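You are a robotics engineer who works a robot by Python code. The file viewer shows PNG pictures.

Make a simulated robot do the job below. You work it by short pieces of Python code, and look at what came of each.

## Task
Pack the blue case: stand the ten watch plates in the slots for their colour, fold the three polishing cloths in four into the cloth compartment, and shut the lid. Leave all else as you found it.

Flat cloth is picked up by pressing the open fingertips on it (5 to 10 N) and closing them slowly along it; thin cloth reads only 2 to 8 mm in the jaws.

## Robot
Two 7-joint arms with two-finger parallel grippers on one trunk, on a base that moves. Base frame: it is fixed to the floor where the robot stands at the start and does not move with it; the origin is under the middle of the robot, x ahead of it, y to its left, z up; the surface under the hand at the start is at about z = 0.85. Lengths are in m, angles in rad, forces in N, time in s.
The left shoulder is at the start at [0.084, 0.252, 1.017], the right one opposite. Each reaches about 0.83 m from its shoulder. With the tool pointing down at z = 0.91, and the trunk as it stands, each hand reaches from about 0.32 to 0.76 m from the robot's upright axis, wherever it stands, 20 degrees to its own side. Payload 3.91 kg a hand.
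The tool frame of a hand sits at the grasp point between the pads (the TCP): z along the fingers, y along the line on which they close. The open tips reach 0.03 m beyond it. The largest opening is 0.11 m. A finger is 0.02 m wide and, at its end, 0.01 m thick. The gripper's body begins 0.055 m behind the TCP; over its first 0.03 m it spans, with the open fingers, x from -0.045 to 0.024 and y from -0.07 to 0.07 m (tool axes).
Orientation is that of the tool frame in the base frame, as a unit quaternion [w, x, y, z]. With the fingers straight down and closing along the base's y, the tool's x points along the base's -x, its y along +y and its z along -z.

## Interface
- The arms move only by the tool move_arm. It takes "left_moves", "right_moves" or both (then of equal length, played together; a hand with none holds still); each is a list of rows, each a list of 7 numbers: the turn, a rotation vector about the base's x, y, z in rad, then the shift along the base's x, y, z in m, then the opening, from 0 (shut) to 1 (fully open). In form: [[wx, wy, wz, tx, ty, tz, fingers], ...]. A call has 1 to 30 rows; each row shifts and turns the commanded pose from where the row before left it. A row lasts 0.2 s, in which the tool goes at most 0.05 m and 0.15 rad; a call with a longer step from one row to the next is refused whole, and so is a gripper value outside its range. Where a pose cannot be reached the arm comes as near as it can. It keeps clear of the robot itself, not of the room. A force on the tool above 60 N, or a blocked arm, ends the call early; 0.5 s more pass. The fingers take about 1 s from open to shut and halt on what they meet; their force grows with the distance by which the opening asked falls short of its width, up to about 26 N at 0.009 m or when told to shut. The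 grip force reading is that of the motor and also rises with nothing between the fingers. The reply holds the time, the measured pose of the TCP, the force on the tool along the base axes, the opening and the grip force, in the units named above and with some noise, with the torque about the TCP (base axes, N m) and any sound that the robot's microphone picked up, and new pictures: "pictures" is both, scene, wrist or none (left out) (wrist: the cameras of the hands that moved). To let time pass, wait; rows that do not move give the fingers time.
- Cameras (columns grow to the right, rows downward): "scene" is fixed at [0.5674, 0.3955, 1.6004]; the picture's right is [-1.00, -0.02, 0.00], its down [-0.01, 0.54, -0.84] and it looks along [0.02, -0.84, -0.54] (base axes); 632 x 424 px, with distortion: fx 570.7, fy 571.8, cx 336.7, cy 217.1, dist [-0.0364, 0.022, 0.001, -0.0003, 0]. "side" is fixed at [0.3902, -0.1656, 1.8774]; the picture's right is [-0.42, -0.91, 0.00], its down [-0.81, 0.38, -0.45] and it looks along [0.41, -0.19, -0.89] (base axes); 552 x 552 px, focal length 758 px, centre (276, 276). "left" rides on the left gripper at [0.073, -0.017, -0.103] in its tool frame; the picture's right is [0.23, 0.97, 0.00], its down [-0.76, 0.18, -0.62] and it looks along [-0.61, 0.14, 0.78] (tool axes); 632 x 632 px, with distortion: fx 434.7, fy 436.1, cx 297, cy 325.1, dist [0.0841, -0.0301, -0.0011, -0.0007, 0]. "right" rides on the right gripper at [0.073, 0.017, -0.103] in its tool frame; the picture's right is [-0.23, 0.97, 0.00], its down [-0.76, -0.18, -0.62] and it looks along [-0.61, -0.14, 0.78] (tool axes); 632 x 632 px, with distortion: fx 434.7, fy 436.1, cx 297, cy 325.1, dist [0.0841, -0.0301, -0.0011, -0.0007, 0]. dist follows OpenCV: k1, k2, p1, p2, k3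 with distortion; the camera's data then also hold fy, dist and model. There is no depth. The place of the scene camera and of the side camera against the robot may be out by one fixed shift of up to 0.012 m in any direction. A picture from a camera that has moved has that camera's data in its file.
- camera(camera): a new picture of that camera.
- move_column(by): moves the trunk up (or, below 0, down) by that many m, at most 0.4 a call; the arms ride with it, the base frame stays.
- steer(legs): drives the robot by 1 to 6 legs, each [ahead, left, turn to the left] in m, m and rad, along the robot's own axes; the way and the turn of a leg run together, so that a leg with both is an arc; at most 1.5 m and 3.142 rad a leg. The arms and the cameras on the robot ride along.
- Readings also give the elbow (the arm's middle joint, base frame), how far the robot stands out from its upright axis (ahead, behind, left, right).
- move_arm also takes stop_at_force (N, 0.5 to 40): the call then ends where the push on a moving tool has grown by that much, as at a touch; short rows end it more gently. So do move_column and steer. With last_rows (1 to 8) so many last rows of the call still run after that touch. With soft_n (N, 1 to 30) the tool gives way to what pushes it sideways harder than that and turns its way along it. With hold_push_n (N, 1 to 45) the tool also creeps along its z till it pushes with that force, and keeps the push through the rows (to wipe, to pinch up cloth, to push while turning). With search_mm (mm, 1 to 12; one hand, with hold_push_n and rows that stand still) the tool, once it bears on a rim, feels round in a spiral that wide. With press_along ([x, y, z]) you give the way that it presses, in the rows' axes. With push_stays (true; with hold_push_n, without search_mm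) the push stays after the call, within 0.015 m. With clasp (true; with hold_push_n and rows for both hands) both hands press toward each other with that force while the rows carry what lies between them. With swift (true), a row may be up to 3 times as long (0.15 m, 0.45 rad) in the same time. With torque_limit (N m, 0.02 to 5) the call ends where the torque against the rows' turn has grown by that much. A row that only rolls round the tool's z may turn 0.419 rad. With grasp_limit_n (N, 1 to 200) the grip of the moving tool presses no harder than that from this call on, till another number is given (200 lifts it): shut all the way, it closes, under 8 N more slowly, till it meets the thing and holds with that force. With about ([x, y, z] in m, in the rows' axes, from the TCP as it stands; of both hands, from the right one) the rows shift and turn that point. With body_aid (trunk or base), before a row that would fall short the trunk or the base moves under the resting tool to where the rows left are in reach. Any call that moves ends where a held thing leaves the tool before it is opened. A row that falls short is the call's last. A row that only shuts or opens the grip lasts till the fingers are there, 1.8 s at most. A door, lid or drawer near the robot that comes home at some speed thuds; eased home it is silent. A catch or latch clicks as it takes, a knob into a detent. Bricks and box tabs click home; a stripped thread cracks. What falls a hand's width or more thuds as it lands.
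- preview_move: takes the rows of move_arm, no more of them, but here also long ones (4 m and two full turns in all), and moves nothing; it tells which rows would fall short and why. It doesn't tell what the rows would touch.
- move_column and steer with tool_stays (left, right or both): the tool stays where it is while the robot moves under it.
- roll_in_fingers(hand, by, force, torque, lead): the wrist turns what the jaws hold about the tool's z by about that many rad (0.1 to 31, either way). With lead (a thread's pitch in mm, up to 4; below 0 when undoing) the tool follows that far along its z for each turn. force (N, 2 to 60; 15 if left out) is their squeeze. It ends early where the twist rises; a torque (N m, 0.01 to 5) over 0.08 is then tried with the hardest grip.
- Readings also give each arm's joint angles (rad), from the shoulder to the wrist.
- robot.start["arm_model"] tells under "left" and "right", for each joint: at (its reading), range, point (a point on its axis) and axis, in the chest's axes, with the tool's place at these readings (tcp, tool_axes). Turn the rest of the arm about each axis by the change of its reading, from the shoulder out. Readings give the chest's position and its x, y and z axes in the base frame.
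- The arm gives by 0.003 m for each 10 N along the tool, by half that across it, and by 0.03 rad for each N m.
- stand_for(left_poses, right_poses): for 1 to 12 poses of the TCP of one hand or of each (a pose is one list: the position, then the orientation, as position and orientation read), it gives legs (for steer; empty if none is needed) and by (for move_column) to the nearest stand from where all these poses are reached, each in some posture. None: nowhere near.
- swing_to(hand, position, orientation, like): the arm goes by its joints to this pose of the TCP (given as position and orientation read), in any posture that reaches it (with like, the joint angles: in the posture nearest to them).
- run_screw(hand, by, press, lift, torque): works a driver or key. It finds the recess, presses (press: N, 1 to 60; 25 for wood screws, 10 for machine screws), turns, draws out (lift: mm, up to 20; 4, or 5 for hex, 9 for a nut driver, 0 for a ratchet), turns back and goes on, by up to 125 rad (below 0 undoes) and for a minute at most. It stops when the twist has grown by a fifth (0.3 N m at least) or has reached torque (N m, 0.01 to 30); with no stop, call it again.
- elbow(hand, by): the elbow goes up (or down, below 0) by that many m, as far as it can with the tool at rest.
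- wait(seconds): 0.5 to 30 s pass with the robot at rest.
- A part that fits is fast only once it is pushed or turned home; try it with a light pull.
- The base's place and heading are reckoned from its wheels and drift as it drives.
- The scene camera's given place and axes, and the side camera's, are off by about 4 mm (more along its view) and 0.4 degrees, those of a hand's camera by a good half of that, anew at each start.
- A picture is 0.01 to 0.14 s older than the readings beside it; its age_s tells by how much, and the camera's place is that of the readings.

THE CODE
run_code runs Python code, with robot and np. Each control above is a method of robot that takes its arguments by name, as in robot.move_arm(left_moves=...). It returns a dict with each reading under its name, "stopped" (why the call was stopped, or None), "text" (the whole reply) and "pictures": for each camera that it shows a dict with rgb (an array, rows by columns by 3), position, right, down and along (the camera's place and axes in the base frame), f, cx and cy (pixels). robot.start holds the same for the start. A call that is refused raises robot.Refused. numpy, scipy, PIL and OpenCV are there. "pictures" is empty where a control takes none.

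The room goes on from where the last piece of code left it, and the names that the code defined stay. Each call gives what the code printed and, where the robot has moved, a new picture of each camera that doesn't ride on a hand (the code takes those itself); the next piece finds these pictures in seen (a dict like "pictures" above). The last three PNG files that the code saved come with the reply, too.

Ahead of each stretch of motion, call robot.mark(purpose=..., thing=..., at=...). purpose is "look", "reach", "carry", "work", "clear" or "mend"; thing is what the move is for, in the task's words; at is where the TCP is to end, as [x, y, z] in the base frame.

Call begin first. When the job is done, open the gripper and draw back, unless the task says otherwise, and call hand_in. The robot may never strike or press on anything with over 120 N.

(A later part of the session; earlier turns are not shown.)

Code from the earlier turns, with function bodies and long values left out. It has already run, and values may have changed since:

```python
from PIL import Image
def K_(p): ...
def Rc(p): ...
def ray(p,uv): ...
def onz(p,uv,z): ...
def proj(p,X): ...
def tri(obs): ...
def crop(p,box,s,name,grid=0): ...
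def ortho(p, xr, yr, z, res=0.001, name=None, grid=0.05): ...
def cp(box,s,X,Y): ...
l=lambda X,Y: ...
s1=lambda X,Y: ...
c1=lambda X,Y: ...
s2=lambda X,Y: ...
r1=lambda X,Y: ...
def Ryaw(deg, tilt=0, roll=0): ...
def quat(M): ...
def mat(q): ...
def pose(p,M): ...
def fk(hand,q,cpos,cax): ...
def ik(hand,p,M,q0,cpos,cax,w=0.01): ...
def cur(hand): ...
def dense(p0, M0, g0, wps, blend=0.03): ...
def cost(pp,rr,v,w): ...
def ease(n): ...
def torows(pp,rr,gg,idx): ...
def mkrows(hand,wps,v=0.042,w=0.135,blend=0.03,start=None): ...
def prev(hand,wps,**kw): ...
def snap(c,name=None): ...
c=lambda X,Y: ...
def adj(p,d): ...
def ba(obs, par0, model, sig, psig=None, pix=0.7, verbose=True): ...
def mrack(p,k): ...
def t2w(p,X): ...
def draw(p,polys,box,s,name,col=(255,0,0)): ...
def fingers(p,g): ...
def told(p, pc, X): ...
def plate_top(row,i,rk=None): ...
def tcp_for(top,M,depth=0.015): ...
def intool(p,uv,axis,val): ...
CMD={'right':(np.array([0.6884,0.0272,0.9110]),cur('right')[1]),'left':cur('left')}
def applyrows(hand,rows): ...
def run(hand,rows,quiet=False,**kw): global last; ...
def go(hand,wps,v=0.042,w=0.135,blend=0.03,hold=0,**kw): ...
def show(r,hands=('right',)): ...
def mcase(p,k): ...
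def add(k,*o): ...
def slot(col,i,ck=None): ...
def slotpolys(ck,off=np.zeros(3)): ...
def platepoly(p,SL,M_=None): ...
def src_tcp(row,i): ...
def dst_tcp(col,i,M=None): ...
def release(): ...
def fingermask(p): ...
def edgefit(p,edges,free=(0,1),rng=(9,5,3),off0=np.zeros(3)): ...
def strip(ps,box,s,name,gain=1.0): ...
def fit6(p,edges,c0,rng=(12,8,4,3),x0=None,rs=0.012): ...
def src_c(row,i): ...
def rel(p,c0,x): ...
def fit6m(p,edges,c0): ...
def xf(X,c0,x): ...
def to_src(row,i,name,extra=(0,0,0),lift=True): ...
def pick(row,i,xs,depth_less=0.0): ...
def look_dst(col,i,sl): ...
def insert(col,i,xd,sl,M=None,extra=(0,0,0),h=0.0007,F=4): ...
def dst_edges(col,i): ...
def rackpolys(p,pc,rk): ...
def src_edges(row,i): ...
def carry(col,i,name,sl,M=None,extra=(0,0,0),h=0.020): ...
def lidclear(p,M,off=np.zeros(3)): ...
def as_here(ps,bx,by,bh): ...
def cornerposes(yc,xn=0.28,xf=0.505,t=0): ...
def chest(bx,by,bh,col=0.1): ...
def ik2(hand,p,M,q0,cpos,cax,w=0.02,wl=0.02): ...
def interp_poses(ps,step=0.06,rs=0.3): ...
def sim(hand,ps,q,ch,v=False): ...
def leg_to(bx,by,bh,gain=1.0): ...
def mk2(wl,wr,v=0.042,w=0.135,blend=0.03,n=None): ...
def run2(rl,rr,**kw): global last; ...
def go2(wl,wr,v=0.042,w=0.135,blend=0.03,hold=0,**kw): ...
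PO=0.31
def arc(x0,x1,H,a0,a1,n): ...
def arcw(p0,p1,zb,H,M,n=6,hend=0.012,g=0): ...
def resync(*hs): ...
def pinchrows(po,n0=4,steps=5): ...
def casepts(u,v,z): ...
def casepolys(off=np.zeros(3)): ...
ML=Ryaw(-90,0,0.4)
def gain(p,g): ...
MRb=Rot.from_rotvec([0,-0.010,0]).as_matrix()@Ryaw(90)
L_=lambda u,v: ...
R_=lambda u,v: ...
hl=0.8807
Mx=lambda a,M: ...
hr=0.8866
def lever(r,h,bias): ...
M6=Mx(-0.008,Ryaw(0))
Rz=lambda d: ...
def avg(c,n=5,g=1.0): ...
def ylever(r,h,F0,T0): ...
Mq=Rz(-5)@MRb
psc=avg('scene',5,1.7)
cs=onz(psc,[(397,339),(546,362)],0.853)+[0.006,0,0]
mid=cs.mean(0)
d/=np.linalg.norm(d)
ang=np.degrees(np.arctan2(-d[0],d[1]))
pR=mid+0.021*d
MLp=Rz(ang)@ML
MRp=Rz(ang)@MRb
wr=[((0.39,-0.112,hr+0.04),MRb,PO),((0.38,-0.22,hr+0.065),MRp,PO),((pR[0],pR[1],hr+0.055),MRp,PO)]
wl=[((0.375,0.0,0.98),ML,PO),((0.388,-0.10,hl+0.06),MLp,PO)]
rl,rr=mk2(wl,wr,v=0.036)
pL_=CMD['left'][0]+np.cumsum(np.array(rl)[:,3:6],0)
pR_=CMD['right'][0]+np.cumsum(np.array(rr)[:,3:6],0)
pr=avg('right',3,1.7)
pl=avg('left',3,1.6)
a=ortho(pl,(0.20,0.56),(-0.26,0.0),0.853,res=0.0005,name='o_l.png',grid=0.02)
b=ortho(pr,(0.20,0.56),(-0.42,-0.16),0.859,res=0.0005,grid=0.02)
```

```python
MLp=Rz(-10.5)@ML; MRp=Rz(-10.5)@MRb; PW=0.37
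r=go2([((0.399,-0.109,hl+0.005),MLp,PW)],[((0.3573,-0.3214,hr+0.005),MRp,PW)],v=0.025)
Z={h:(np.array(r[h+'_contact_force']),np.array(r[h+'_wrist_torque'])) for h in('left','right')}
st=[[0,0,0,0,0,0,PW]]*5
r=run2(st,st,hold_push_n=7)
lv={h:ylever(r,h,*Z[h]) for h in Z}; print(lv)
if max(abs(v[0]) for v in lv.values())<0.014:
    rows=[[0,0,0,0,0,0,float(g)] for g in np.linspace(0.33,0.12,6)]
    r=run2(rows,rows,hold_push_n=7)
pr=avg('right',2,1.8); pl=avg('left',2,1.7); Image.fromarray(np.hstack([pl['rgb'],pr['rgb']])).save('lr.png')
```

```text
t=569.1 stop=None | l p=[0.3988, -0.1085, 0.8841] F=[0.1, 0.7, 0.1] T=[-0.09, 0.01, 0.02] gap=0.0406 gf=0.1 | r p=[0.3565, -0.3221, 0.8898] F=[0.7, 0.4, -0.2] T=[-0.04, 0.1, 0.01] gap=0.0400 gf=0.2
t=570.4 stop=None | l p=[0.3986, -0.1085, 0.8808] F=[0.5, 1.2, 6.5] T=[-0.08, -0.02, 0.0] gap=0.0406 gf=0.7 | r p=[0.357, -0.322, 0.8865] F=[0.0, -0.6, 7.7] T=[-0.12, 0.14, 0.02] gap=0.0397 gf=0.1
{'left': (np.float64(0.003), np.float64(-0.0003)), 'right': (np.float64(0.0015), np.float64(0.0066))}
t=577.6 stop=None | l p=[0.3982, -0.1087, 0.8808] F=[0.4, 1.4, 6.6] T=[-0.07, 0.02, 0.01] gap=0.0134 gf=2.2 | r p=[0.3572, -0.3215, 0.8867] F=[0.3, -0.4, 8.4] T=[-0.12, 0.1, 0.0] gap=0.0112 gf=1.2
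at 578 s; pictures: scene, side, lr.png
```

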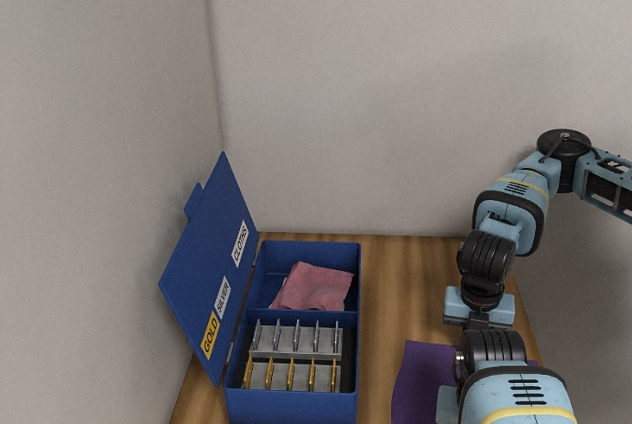

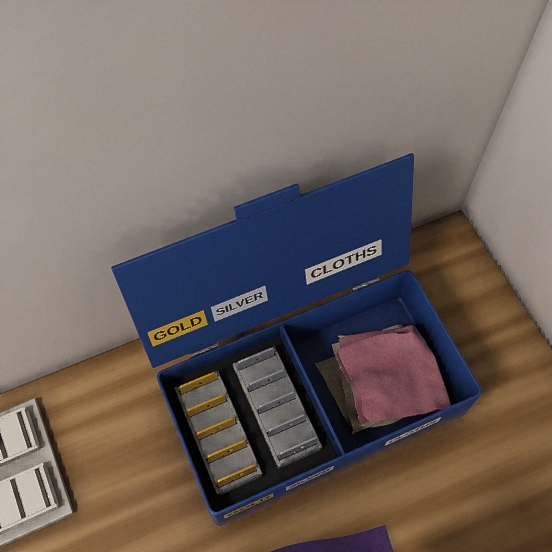

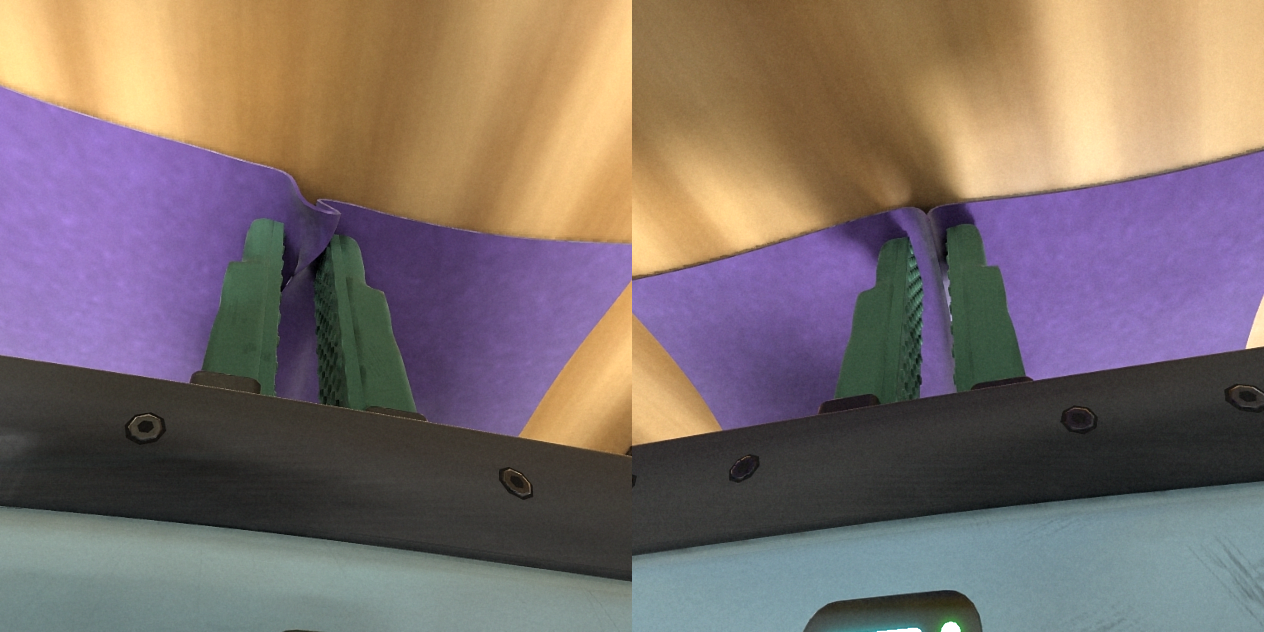

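```python
for h in('left','right'): CMD[h]=(cur(h)[0]-[0,0,0.002],CMD[h][1])
rows=[[0,0,0,0,0,0.002,0.12],[0,0,0,0,0,0.001,0.12]]
r=run2(rows,rows)
rows=[[0,0,0,0,0,0,0.0]]*2
r=run2(rows,rows)
pr=avg('right',2,1.8); pl=avg('left',2,1.7); Image.fromarray(np.hstack([pl['rgb'],pr['rgb']])).save('lr.png')
```

```text
t=578.7 stop=None | l p=[0.3986, -0.1087, 0.881] F=[0.2, 0.6, 2.1] T=[-0.08, 0.02, 0.02] gap=0.0128 gf=1.0 | r p=[0.3569, -0.3222, 0.8869] F=[0.6, -0.1, 1.9] T=[-0.08, 0.08, 0.01] gap=0.0112 gf=0.2
t=584.0 stop=None | l p=[0.3984, -0.109, 0.8816] F=[0.4, 0.0, 3.7] T=[-0.07, 0.01, 0.02] gap=0.0061 gf=5.5 | r p=[0.3566, -0.3221, 0.8868] F=[0.5, 0.7, 2.2] T=[-0.07, 0.06, 0.0] gap=0.0029 gf=6.5
at 584 s; pictures: scene, side, lr.png
```

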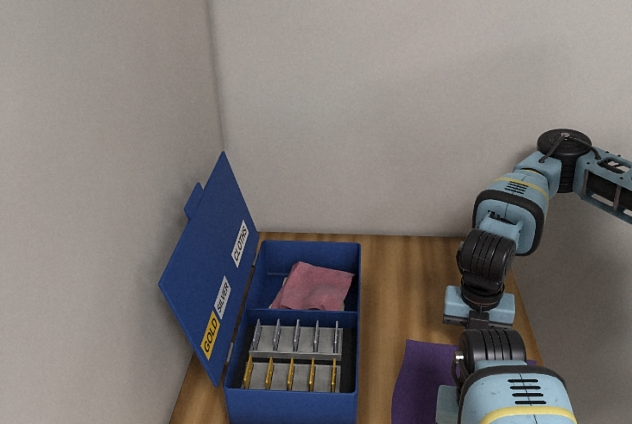

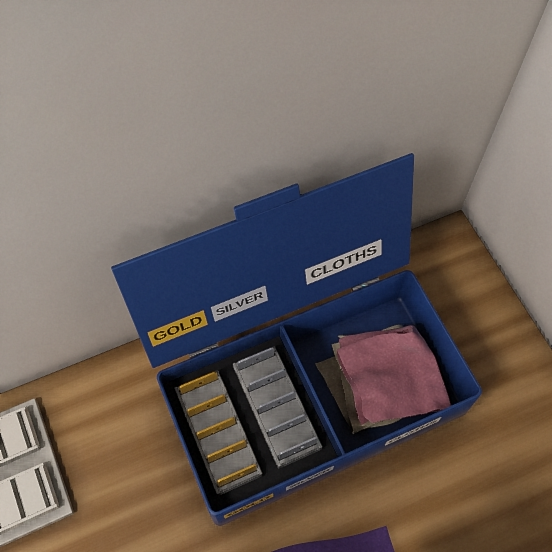

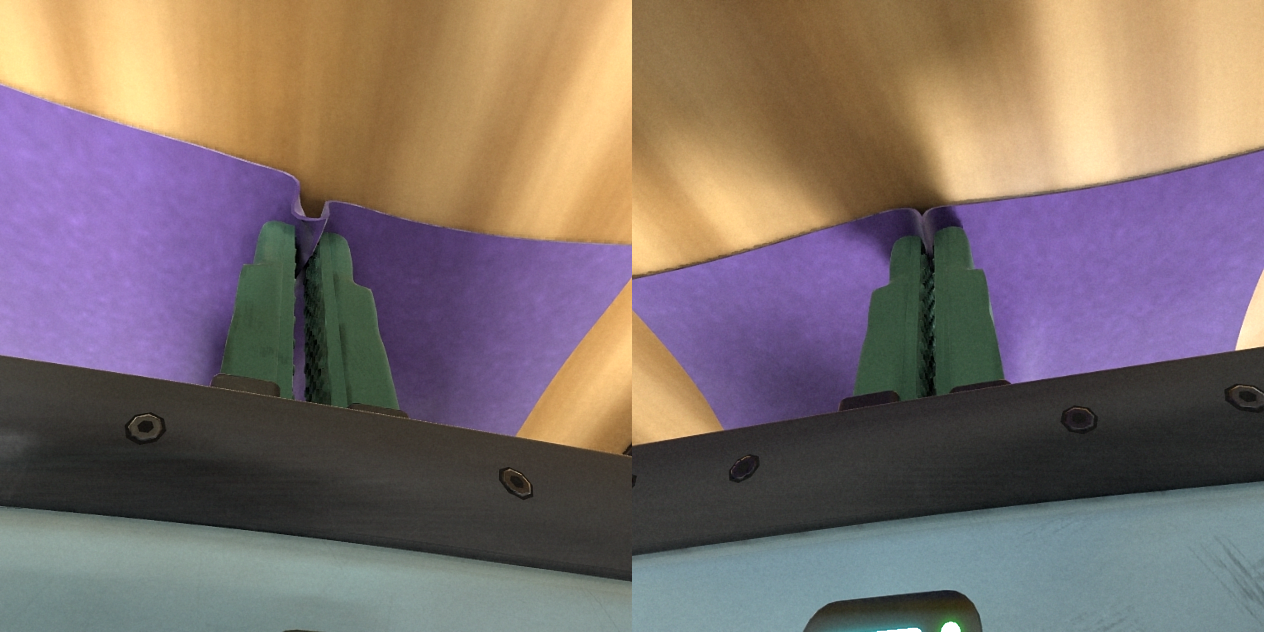

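```python
rows=[[0,0,0,0,0,0.002,0.0]]*3+[[0,0,0,0,0,0,0.0]]
r=run2(rows,rows)
pr=avg('right',2,1.8); pl=avg('left',2,1.7); Image.fromarray(np.hstack([pl['rgb'],pr['rgb']])).save('lr.png')
```

```text
t=585.2 stop=None | l p=[0.3988, -0.1083, 0.887] F=[0.1, 0.2, 1.9] T=[-0.1, -0.01, 0.02] gap=0.0026 gf=25.8 | r p=[0.3571, -0.3221, 0.8923] F=[0.6, 1.2, -0.4] T=[-0.06, 0.07, 0.0] gap=0.0026 gf=6.2
at 585 s; pictures: scene, side, lr.png
```

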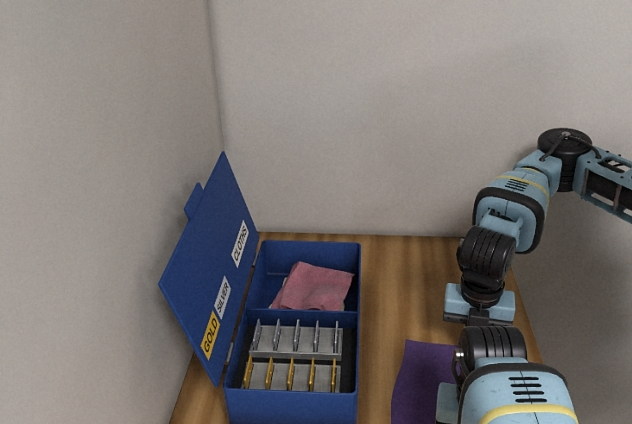

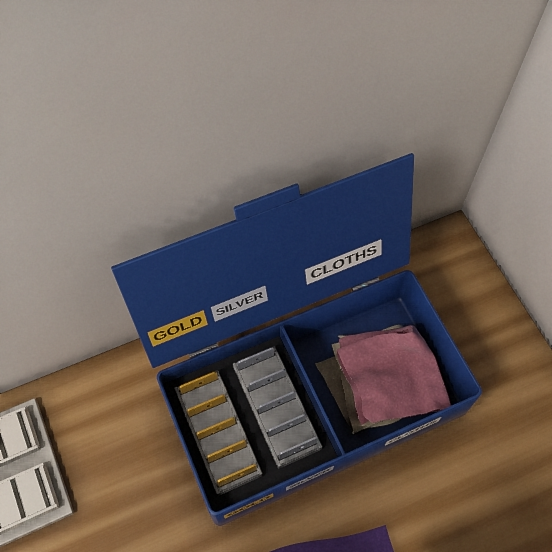

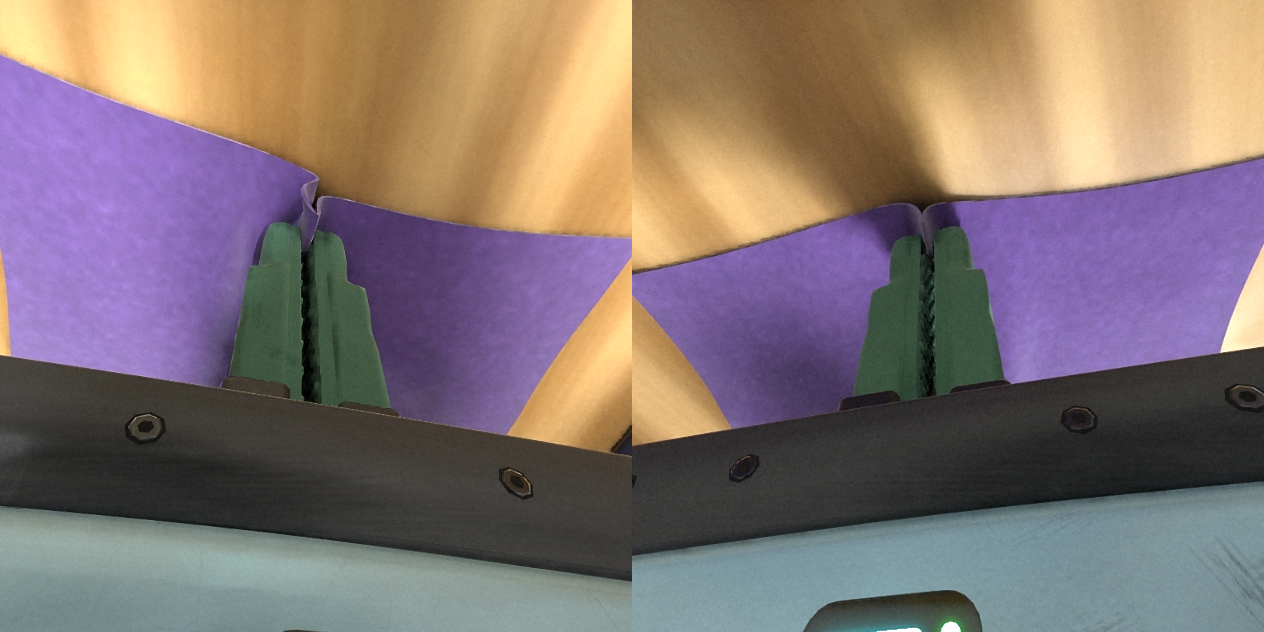

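```python
robot.mark(purpose='work',thing='purple polishing cloth',at=[0.365,-0.312,hr+0.135])
wl=[((0.395,-0.108,hl+0.05),MLp,0),((0.365,-0.095,hl+0.135),ML,0)]
wr=[((0.358,-0.3215,hr+0.05),MRp,0),((0.365,-0.3115,hr+0.135),MRb,0)]
r=go2(wl,wr,v=0.018,hold=3)
pr=avg('right',2,1.5); pl=avg('left',2,1.4); Image.fromarray(np.hstack([pl['rgb'],pr['rgb']])).save('lr.png')
```

```text
t=587.7 stop=None | l p=[0.3653, -0.0944, 1.0142] F=[0.0, 0.6, -0.1] T=[-0.12, -0.01, -0.01] gap=0.0026 gf=26.2 | r p=[0.365, -0.3117, 1.0196] F=[0.9, 0.7, -0.3] T=[-0.05, 0.11, -0.01] gap=0.0026 gf=6.4
at 588 s; pictures: scene, side, lr.png
```

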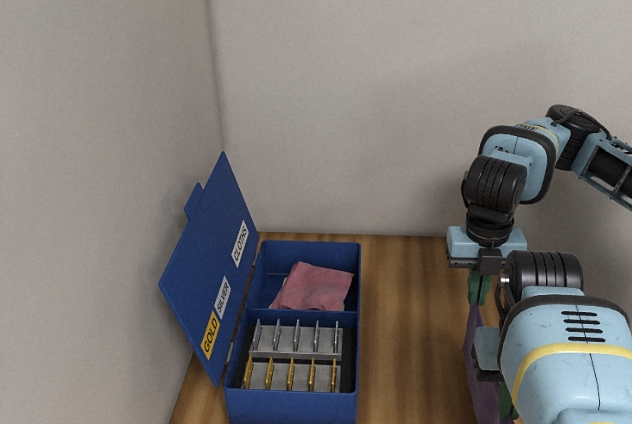

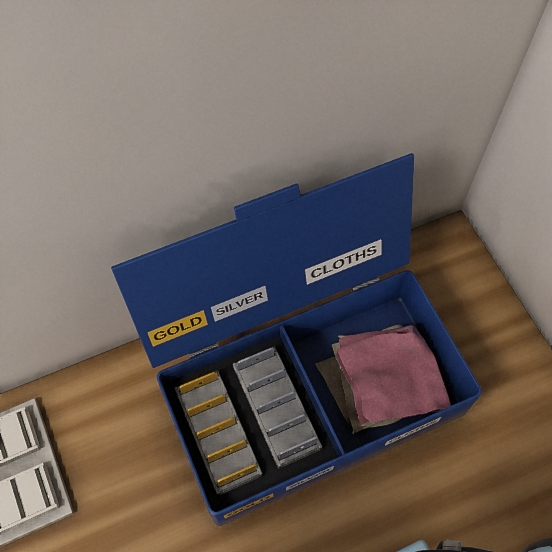

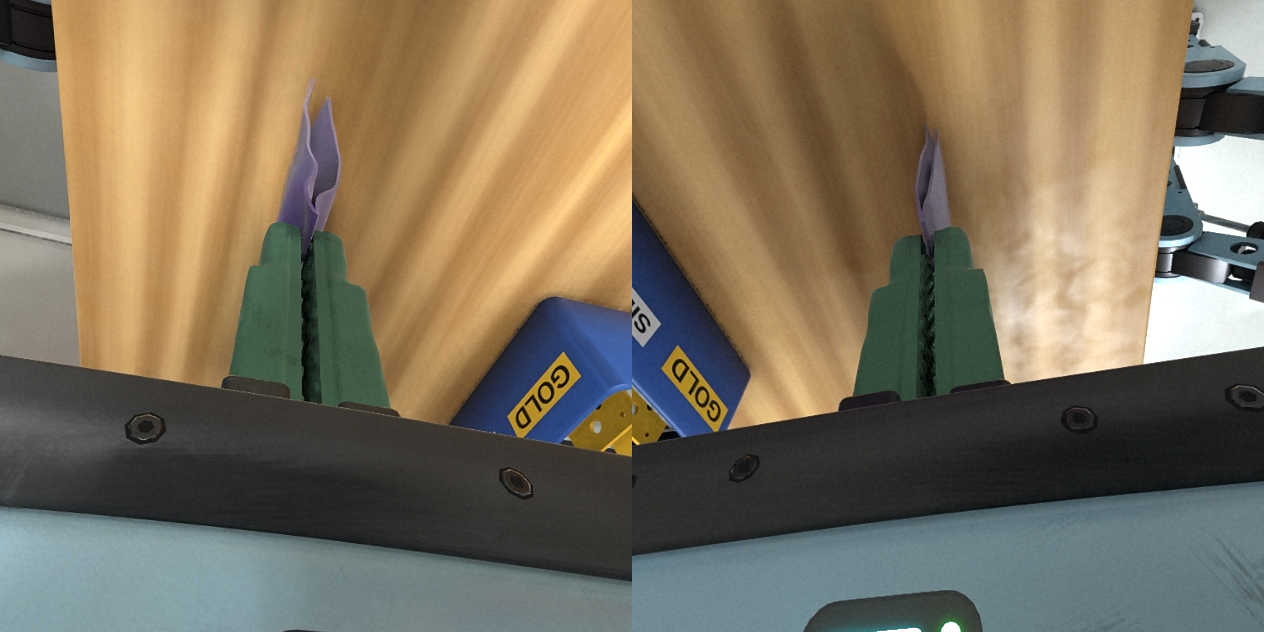

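```python
robot.mark(purpose='work',thing='purple polishing cloth',at=[0.485,-0.3115,hr+0.01])
path=[(0.372,0.110),(0.416,0.081),(0.486,0.011)]
r=go2([((x,-0.095,hl+h),ML,0) for x,h in path],[((x,-0.3115,hr+h),MRb,0) for x,h in path],v=0.016,blend=0.012,hold=1)
pr=avg('right',2,1.7); pl=avg('left',2,1.6); Image.fromarray(np.hstack([pl['rgb'],pr['rgb']])).save('lr.png')
```

```text
t=591.3 stop=None | l p=[0.4861, -0.0948, 0.8913] F=[0.1, 0.4, 2.6] T=[-0.13, 0.0, 0.0] gap=0.0026 gf=26.2 | r p=[0.4857, -0.3116, 0.8979] F=[1.3, 1.0, 3.8] T=[-0.09, 0.06, 0.01] gap=0.0029 gf=6.2
at 591 s; pictures: scene, side, lr.png
```

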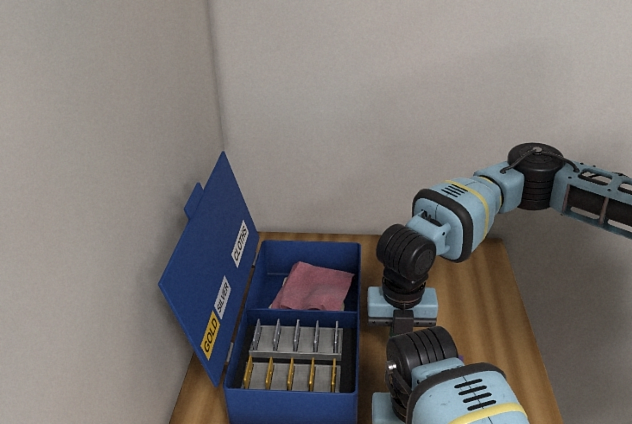

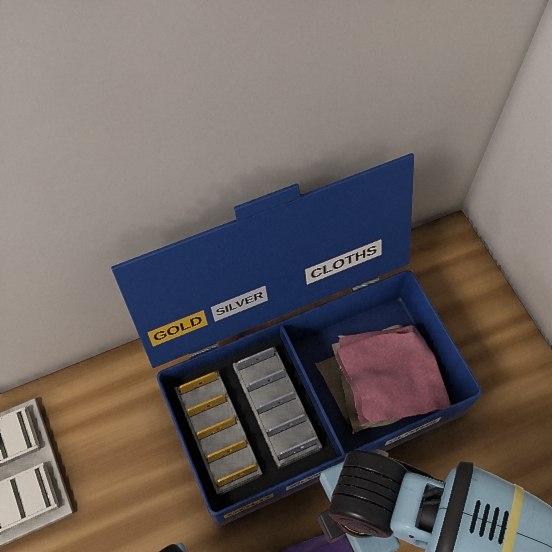

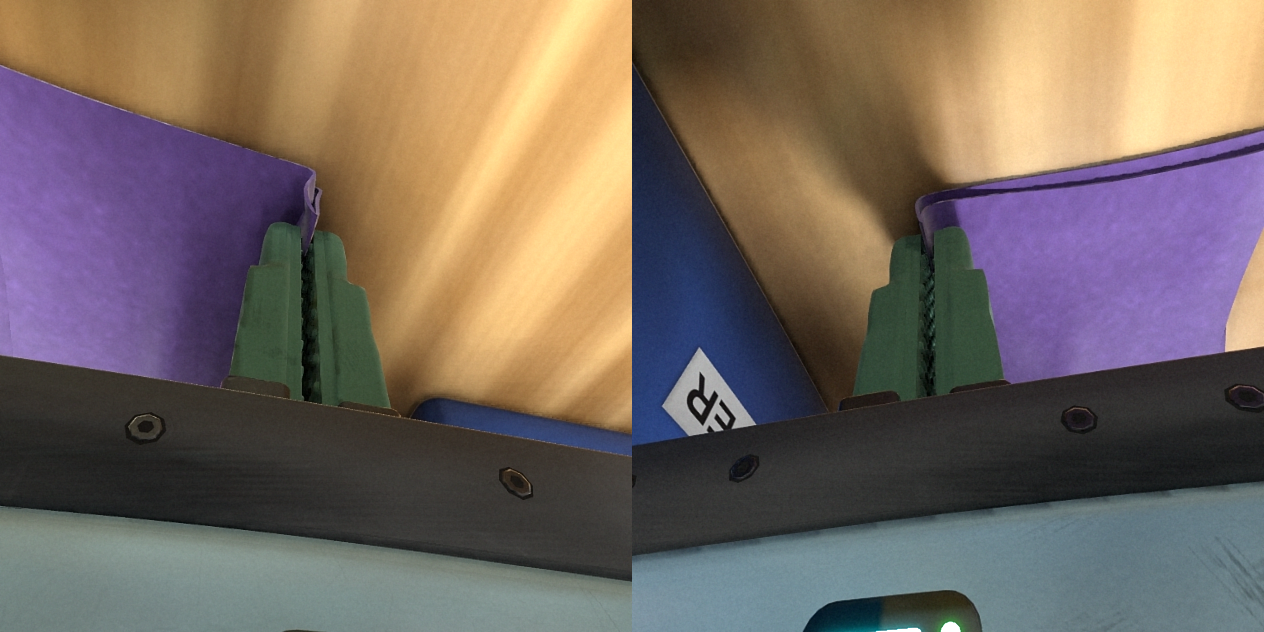

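```python
robot.mark(purpose='clear',thing='purple polishing cloth',at=[0.50,-0.3115,hr+0.04])
r=run2([[0,0,0,0,0,0,0.2]],[[0,0,0,0,0,0,0.2]])
r=go2([((0.504,-0.095,hl+0.011),ML,0.2),((0.503,-0.093,hl+0.045),ML,0.2)],[((0.504,-0.3115,hr+0.011),MRb,0.2),((0.503,-0.3115,hr+0.045),MRb,0.2)],v=0.018,blend=0.005)
robot.mark(purpose='reach',thing='purple polishing cloth',at=[0.437,-0.203,hr+0.002])
r=go2([((0.44,0.0,0.98),ML,0.3),((0.36,0.06,1.0),ML,0.31)],[((0.46,-0.27,0.97),Ryaw(50),0.4),((0.420,-0.205,0.975),M6,0.66)],v=0.04,w=0.14,hold=1)
pr=avg('right',3,1.6); Image.fromarray(pr['rgb']).save('right.png')
a=ortho(pr,(0.32,0.56),(-0.36,-0.04),0.860,res=0.0004,name='o_r.png',grid=0.02)
psc=avg('scene',4,1.7); crop(psc,(350,280,520,424),5,'sc.png',grid=10)
```

```text
t=592.2 stop=None | l p=[0.4863, -0.0948, 0.8898] F=[0.0, 0.7, 0.0] T=[-0.1, 0.0, 0.02] gap=0.0224 gf=0.0 | r p=[0.4861, -0.3116, 0.897] F=[0.4, 0.4, -0.3] T=[-0.05, 0.05, 0.01] gap=0.0218 gf=0.1
t=593.5 stop=None | l p=[0.5032, -0.0926, 0.9242] F=[0.2, 0.8, 0.0] T=[-0.12, 0.03, 0.02] gap=0.0224 gf=0.2 | r p=[0.5029, -0.3116, 0.93] F=[0.7, 0.4, -0.2] T=[-0.04, 0.09, 0.01] gap=0.0218 gf=0.1
t=596.7 stop=None | l p=[0.3602, 0.0608, 0.9982] F=[0.1, 0.6, 0.2] T=[-0.08, 0.01, 0.01] gap=0.0346 gf=0.0 | r p=[0.4194, -0.205, 0.9733] F=[0.7, 0.4, -0.3] T=[-0.04, 0.09, 0.01] gap=0.0736 gf=0.0
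at 597 s; pictures: scene, side, right.png, o_r.png, sc.png
```

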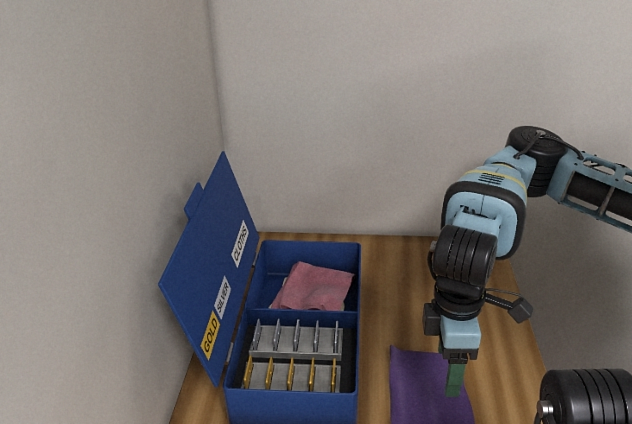

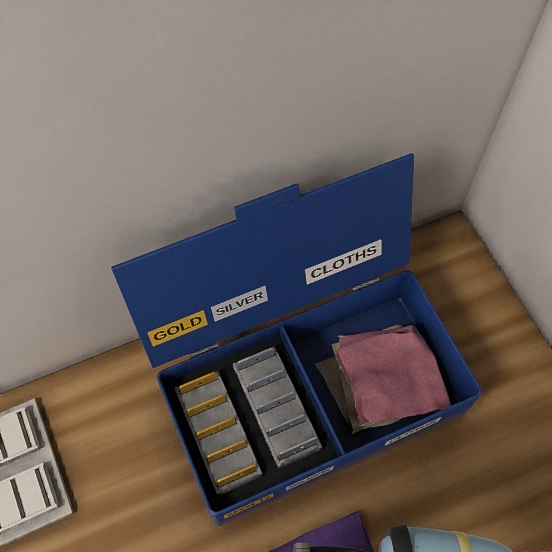

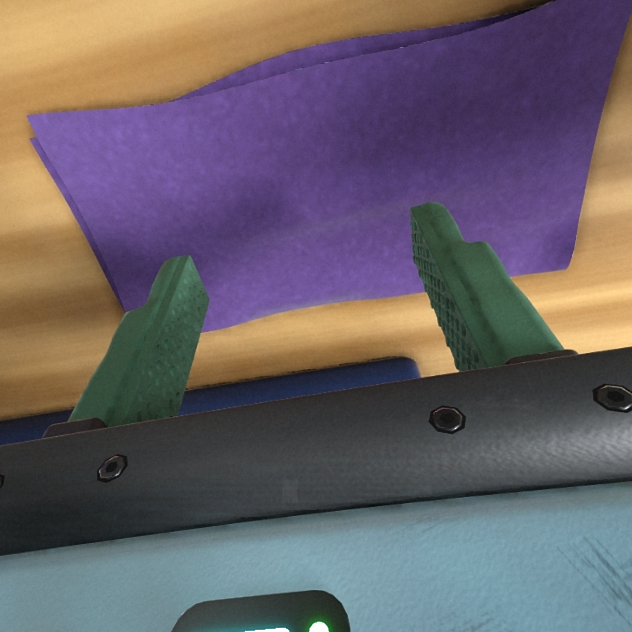

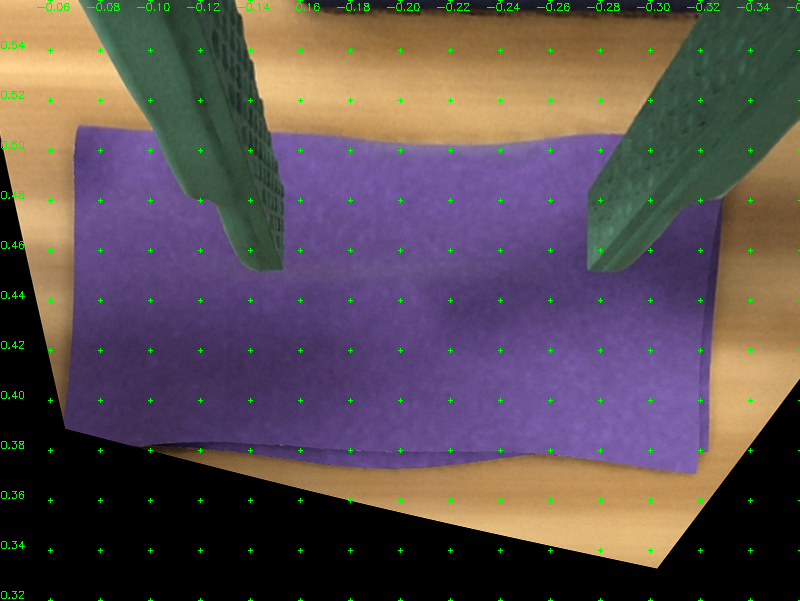

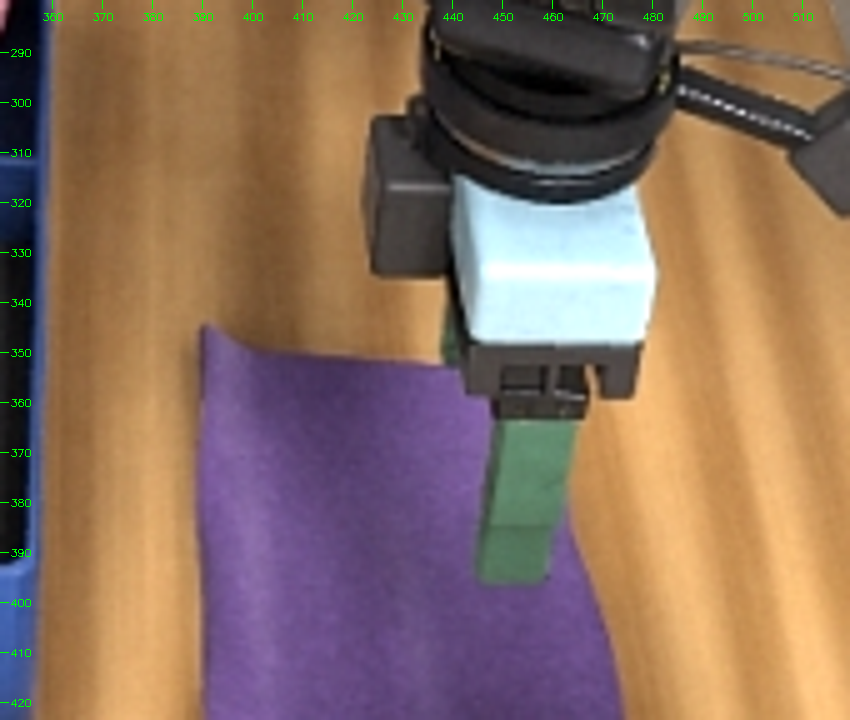

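```python
M8=Rz(-1)@M6
r=go('right',[((0.443,-0.197,hr+0.007),M8,0.66)],v=0.03,hold=1)
F0=np.array(r['right_contact_force']);T0=np.array(r['right_wrist_torque'])
r=run('right',[[0,0,0,0,0,0,0.66]]*5,hold_push_n=6)
lv=ylever(r,'right',F0,T0); print(lv)
if abs(lv[0])<0.022:
    robot.mark(purpose='work',thing='purple polishing cloth',at=[0.443,-0.197,hr+0.004])
    r=run('right',[[0,0,0,0,0,0,float(g)] for g in np.linspace(0.62,0.22,11)],hold_push_n=6)
pr=avg('right',3,1.8); Image.fromarray(pr['rgb']).save('right.png')
psc=avg('scene',4,1.7); crop(psc,(350,300,520,424),5,'sc.png',grid=10)
```

```text
t=598.3 stop=None | r p=[0.4427, -0.1977, 0.8925] F=[0.8, 0.4, -0.1] T=[-0.05, 0.11, 0.01] gap=0.0707 gf=0.0
resync [0.0001 0.0003 0.0058]
t=599.5 stop=None | r p=[0.4429, -0.1973, 0.8878] F=[-0.2, -0.2, 6.3] T=[-0.1, 0.07, 0.01] gap=0.0710 gf=0.8
(np.float64(-0.0047), np.float64(-0.011))
resync [-0.0001 -0.0002  0.    ]
t=608.7 stop=None | r p=[0.443, -0.1971, 0.8878] F=[0.2, 0.9, 5.6] T=[-0.08, 0.1, 0.0] gap=0.0240 gf=0.9
at 609 s; pictures: scene, side, right.png, sc.png
```

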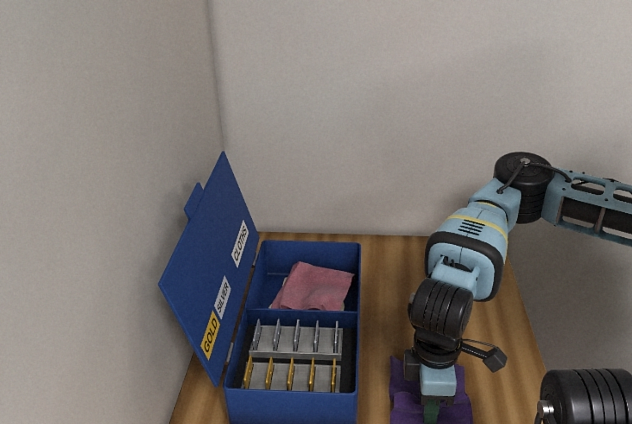

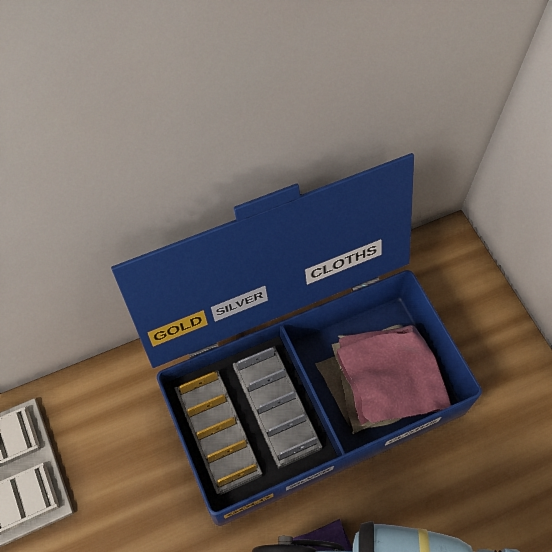

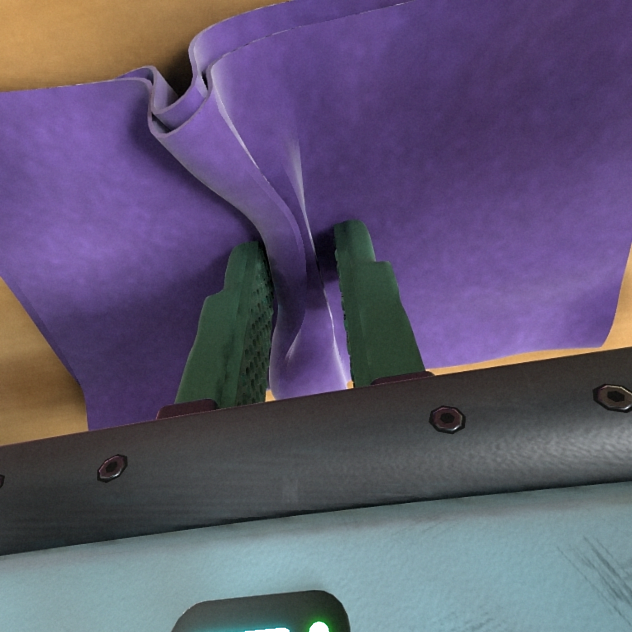

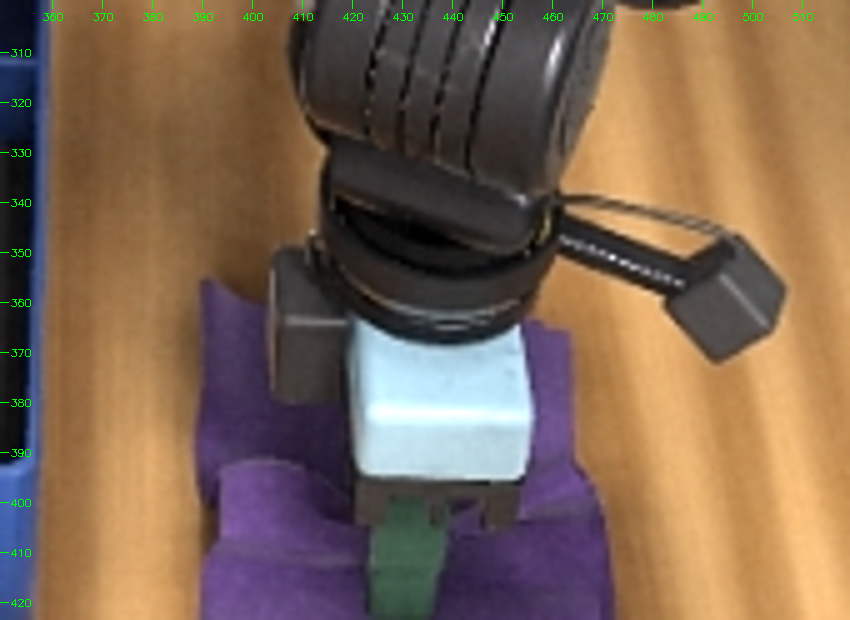

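```python
crop(pr,(120,30,420,400),3,'r_c0.png')
CMD['right']=(cur('right')[0]-[0,0,0.002],CMD['right'][1])
r=run('right',[[0,0,0,0,0,0.003,0.22],[0,0,0,0,0,0.003,0.22]])
r=run('right',[[0,0,0,0,0,0,0.0],[0,0,0,0,0,0,0.0]])
pr=avg('right',3,1.8); crop(pr,(120,30,420,400),3,'r_c.png')
psc=avg('scene',4,1.7); crop(psc,(350,300,520,424),5,'sc.png',grid=10)
```

```text
t=609.4 stop=None | r p=[0.4428, -0.1974, 0.8904] F=[0.6, 0.8, -0.6] T=[-0.1, 0.08, 0.01] gap=0.0237 gf=0.0
t=610.4 stop=None | r p=[0.4429, -0.1974, 0.8905] F=[0.6, 0.8, -0.6] T=[-0.1, 0.08, 0.01] gap=0.0045 gf=25.8
at 610 s; pictures: scene, side, r_c0.png, r_c.png, sc.png
```

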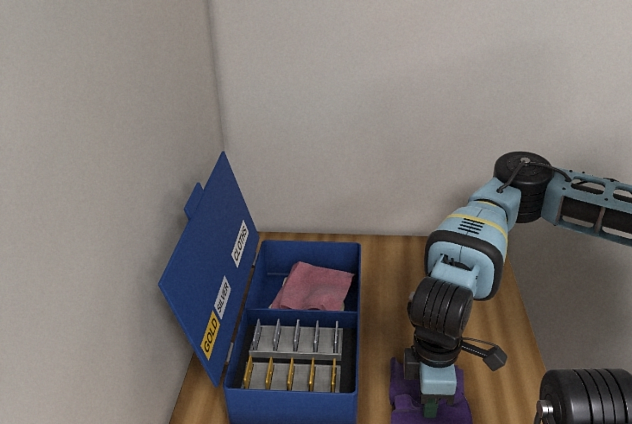

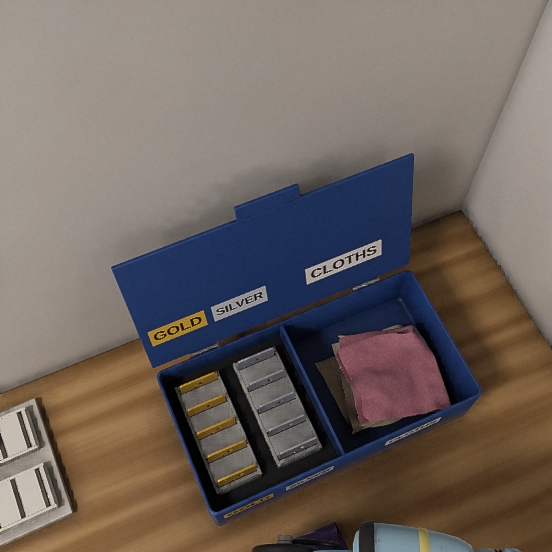

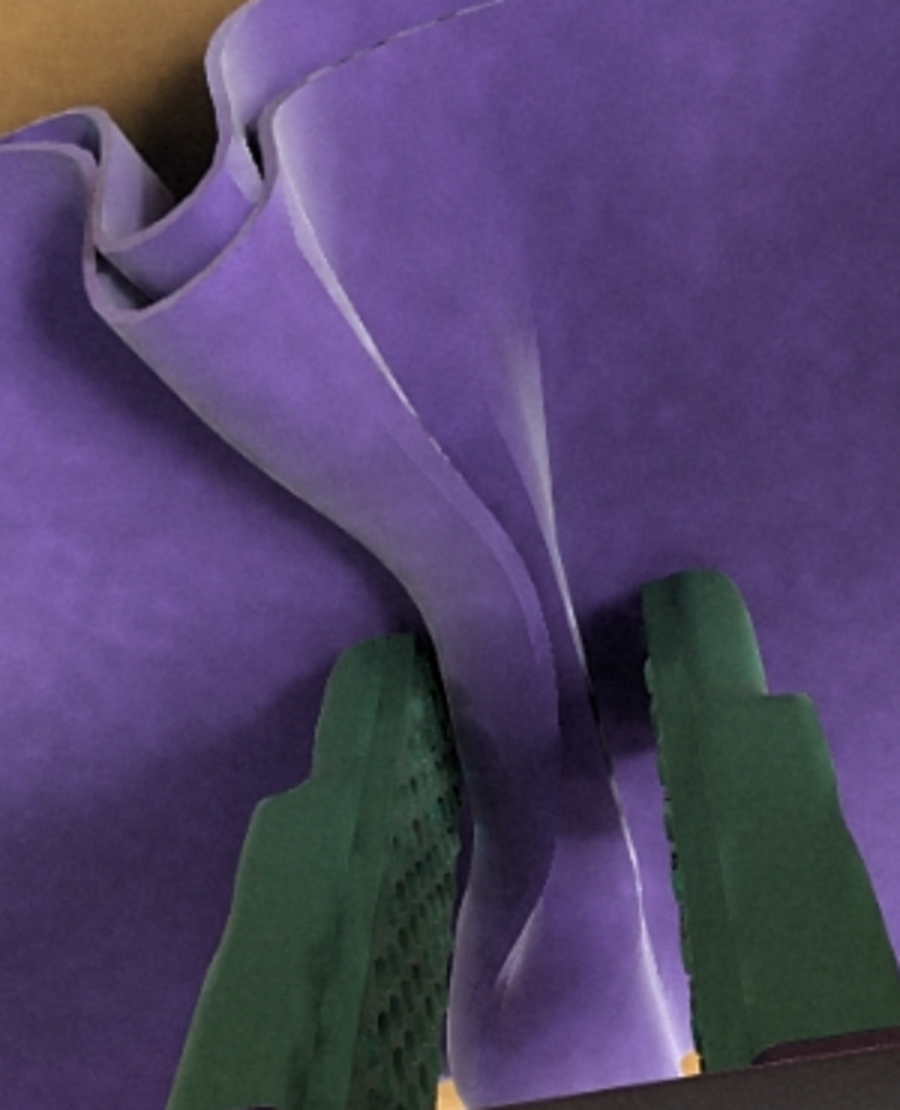

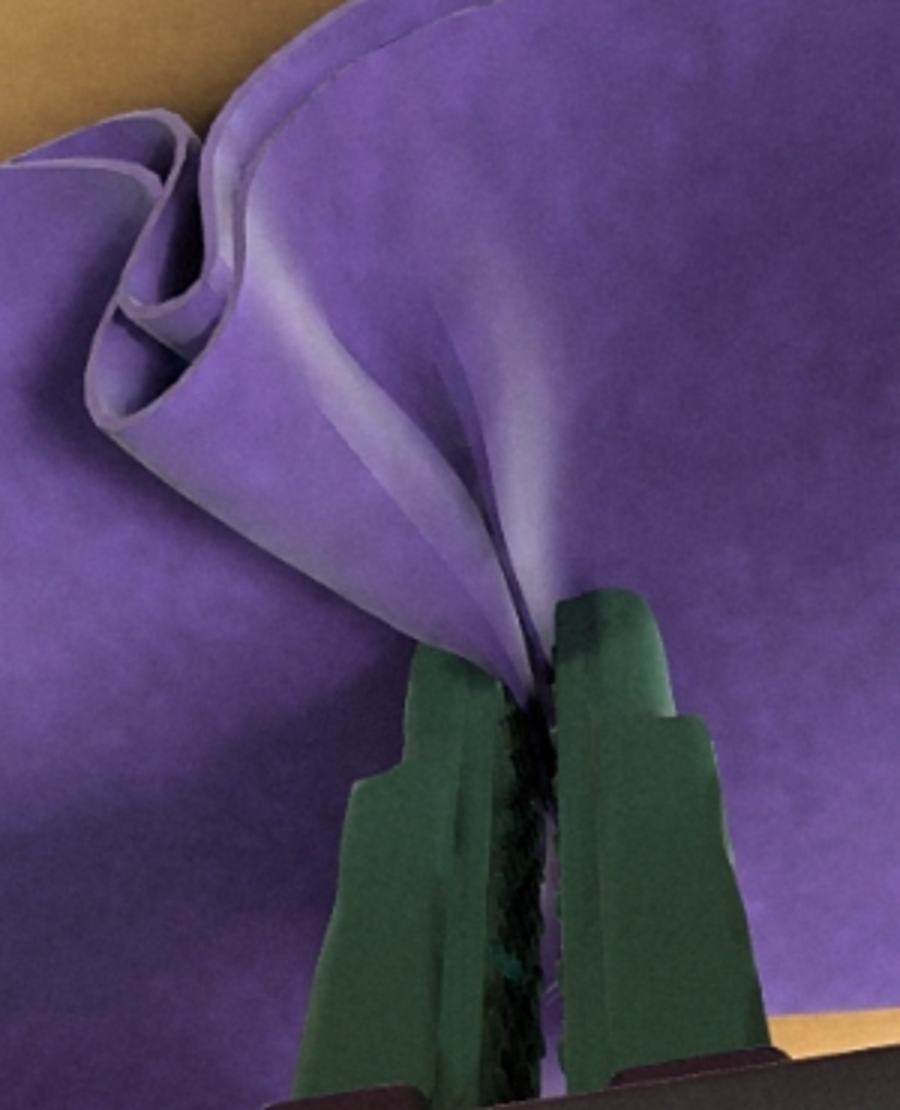

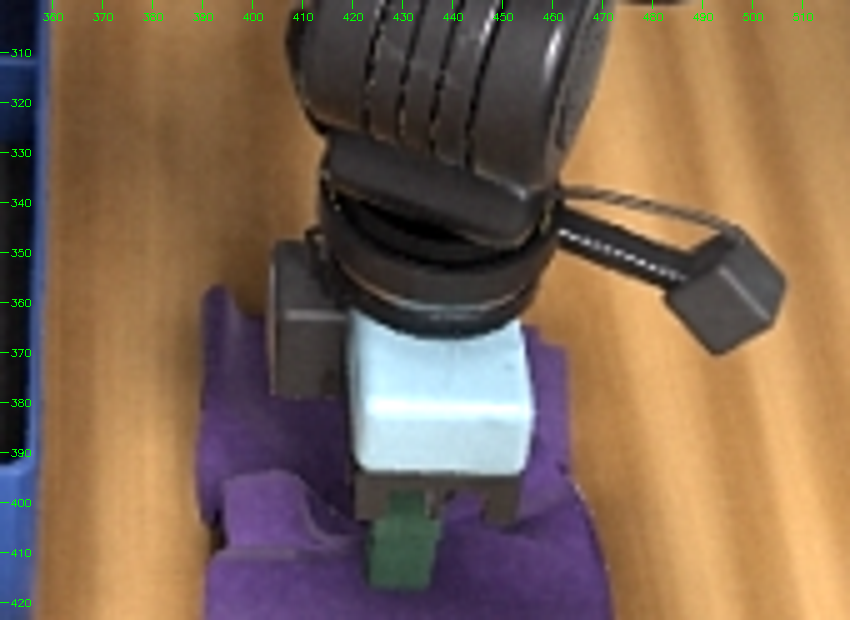

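```python
robot.mark(purpose='work',thing='purple polishing cloth',at=[0.443,-0.20,hr+0.125])
r=go('right',[((0.443,-0.197,hr+0.06),M8,0)],v=0.012,hold=2)
pr=avg('right',3,1.8); Image.fromarray(pr['rgb']).save('right.png')
psc=avg('scene',4,1.7); crop(psc,(350,300,520,424),5,'sc.png',grid=10)
```

```text
t=612.1 stop=None | r p=[0.4428, -0.1971, 0.9454] F=[0.6, 0.6, -0.6] T=[-0.06, 0.09, 0.0] gap=0.0045 gf=26.1
at 612 s; pictures: scene, side, right.png, sc.png
```

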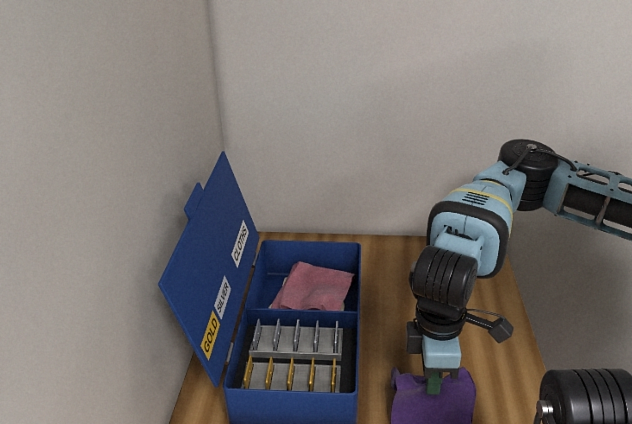

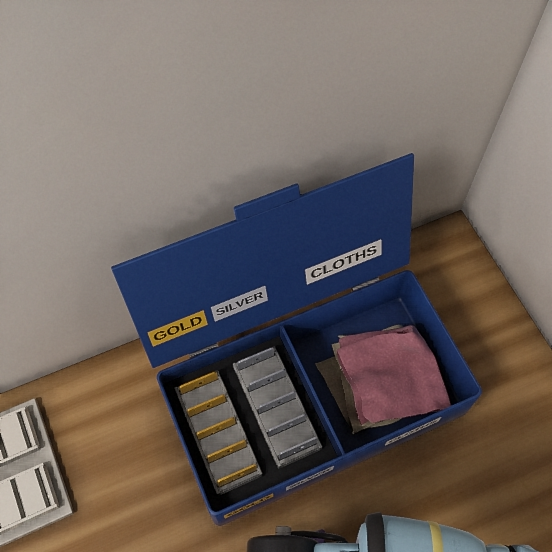

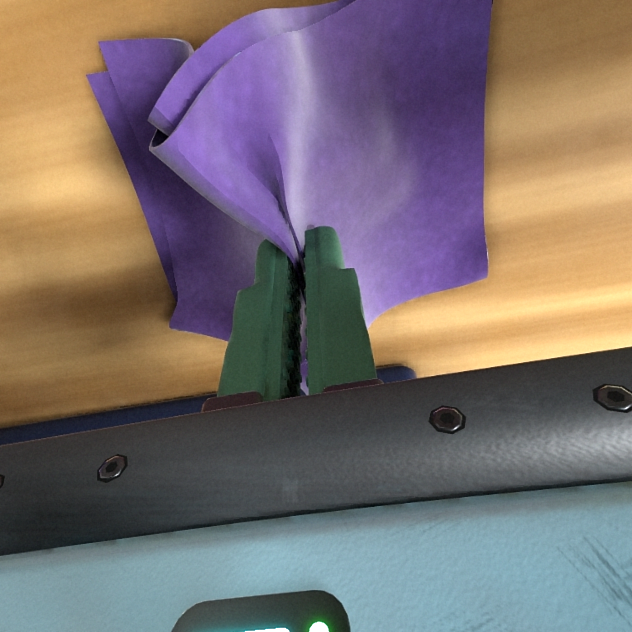

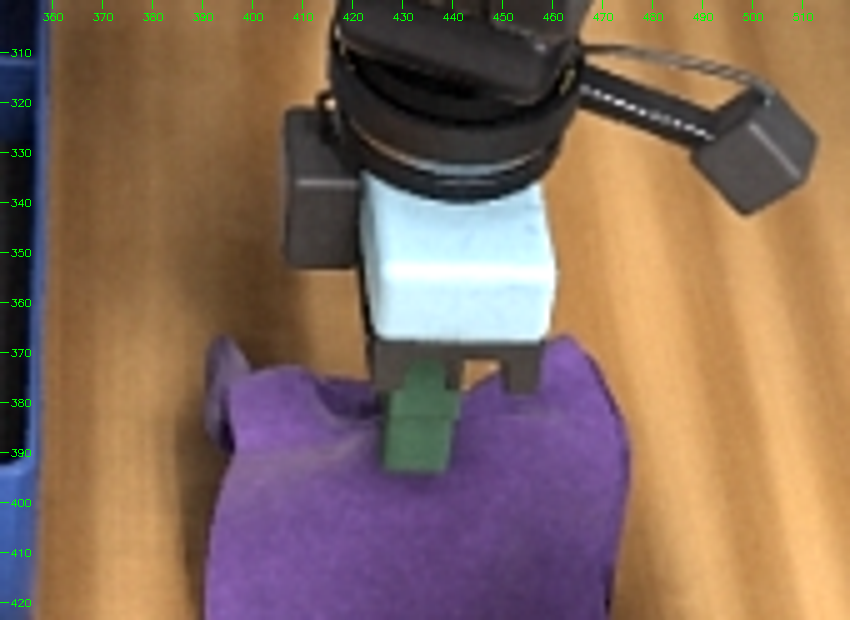

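```python
r=go('right',[((0.443,-0.202,hr+0.13),M8,0)],v=0.014,hold=3)
pr=avg('right',3,1.8); Image.fromarray(pr['rgb']).save('right.png')
psc=avg('scene',4,1.7); crop(psc,(350,280,520,424),5,'sc.png',grid=10)
```

```text
t=614.2 stop=None | r p=[0.4428, -0.2016, 1.0156] F=[0.5, 0.5, -0.5] T=[-0.05, 0.07, 0.0] gap=0.0045 gf=26.2
at 615 s; pictures: scene, side, right.png, sc.png
```

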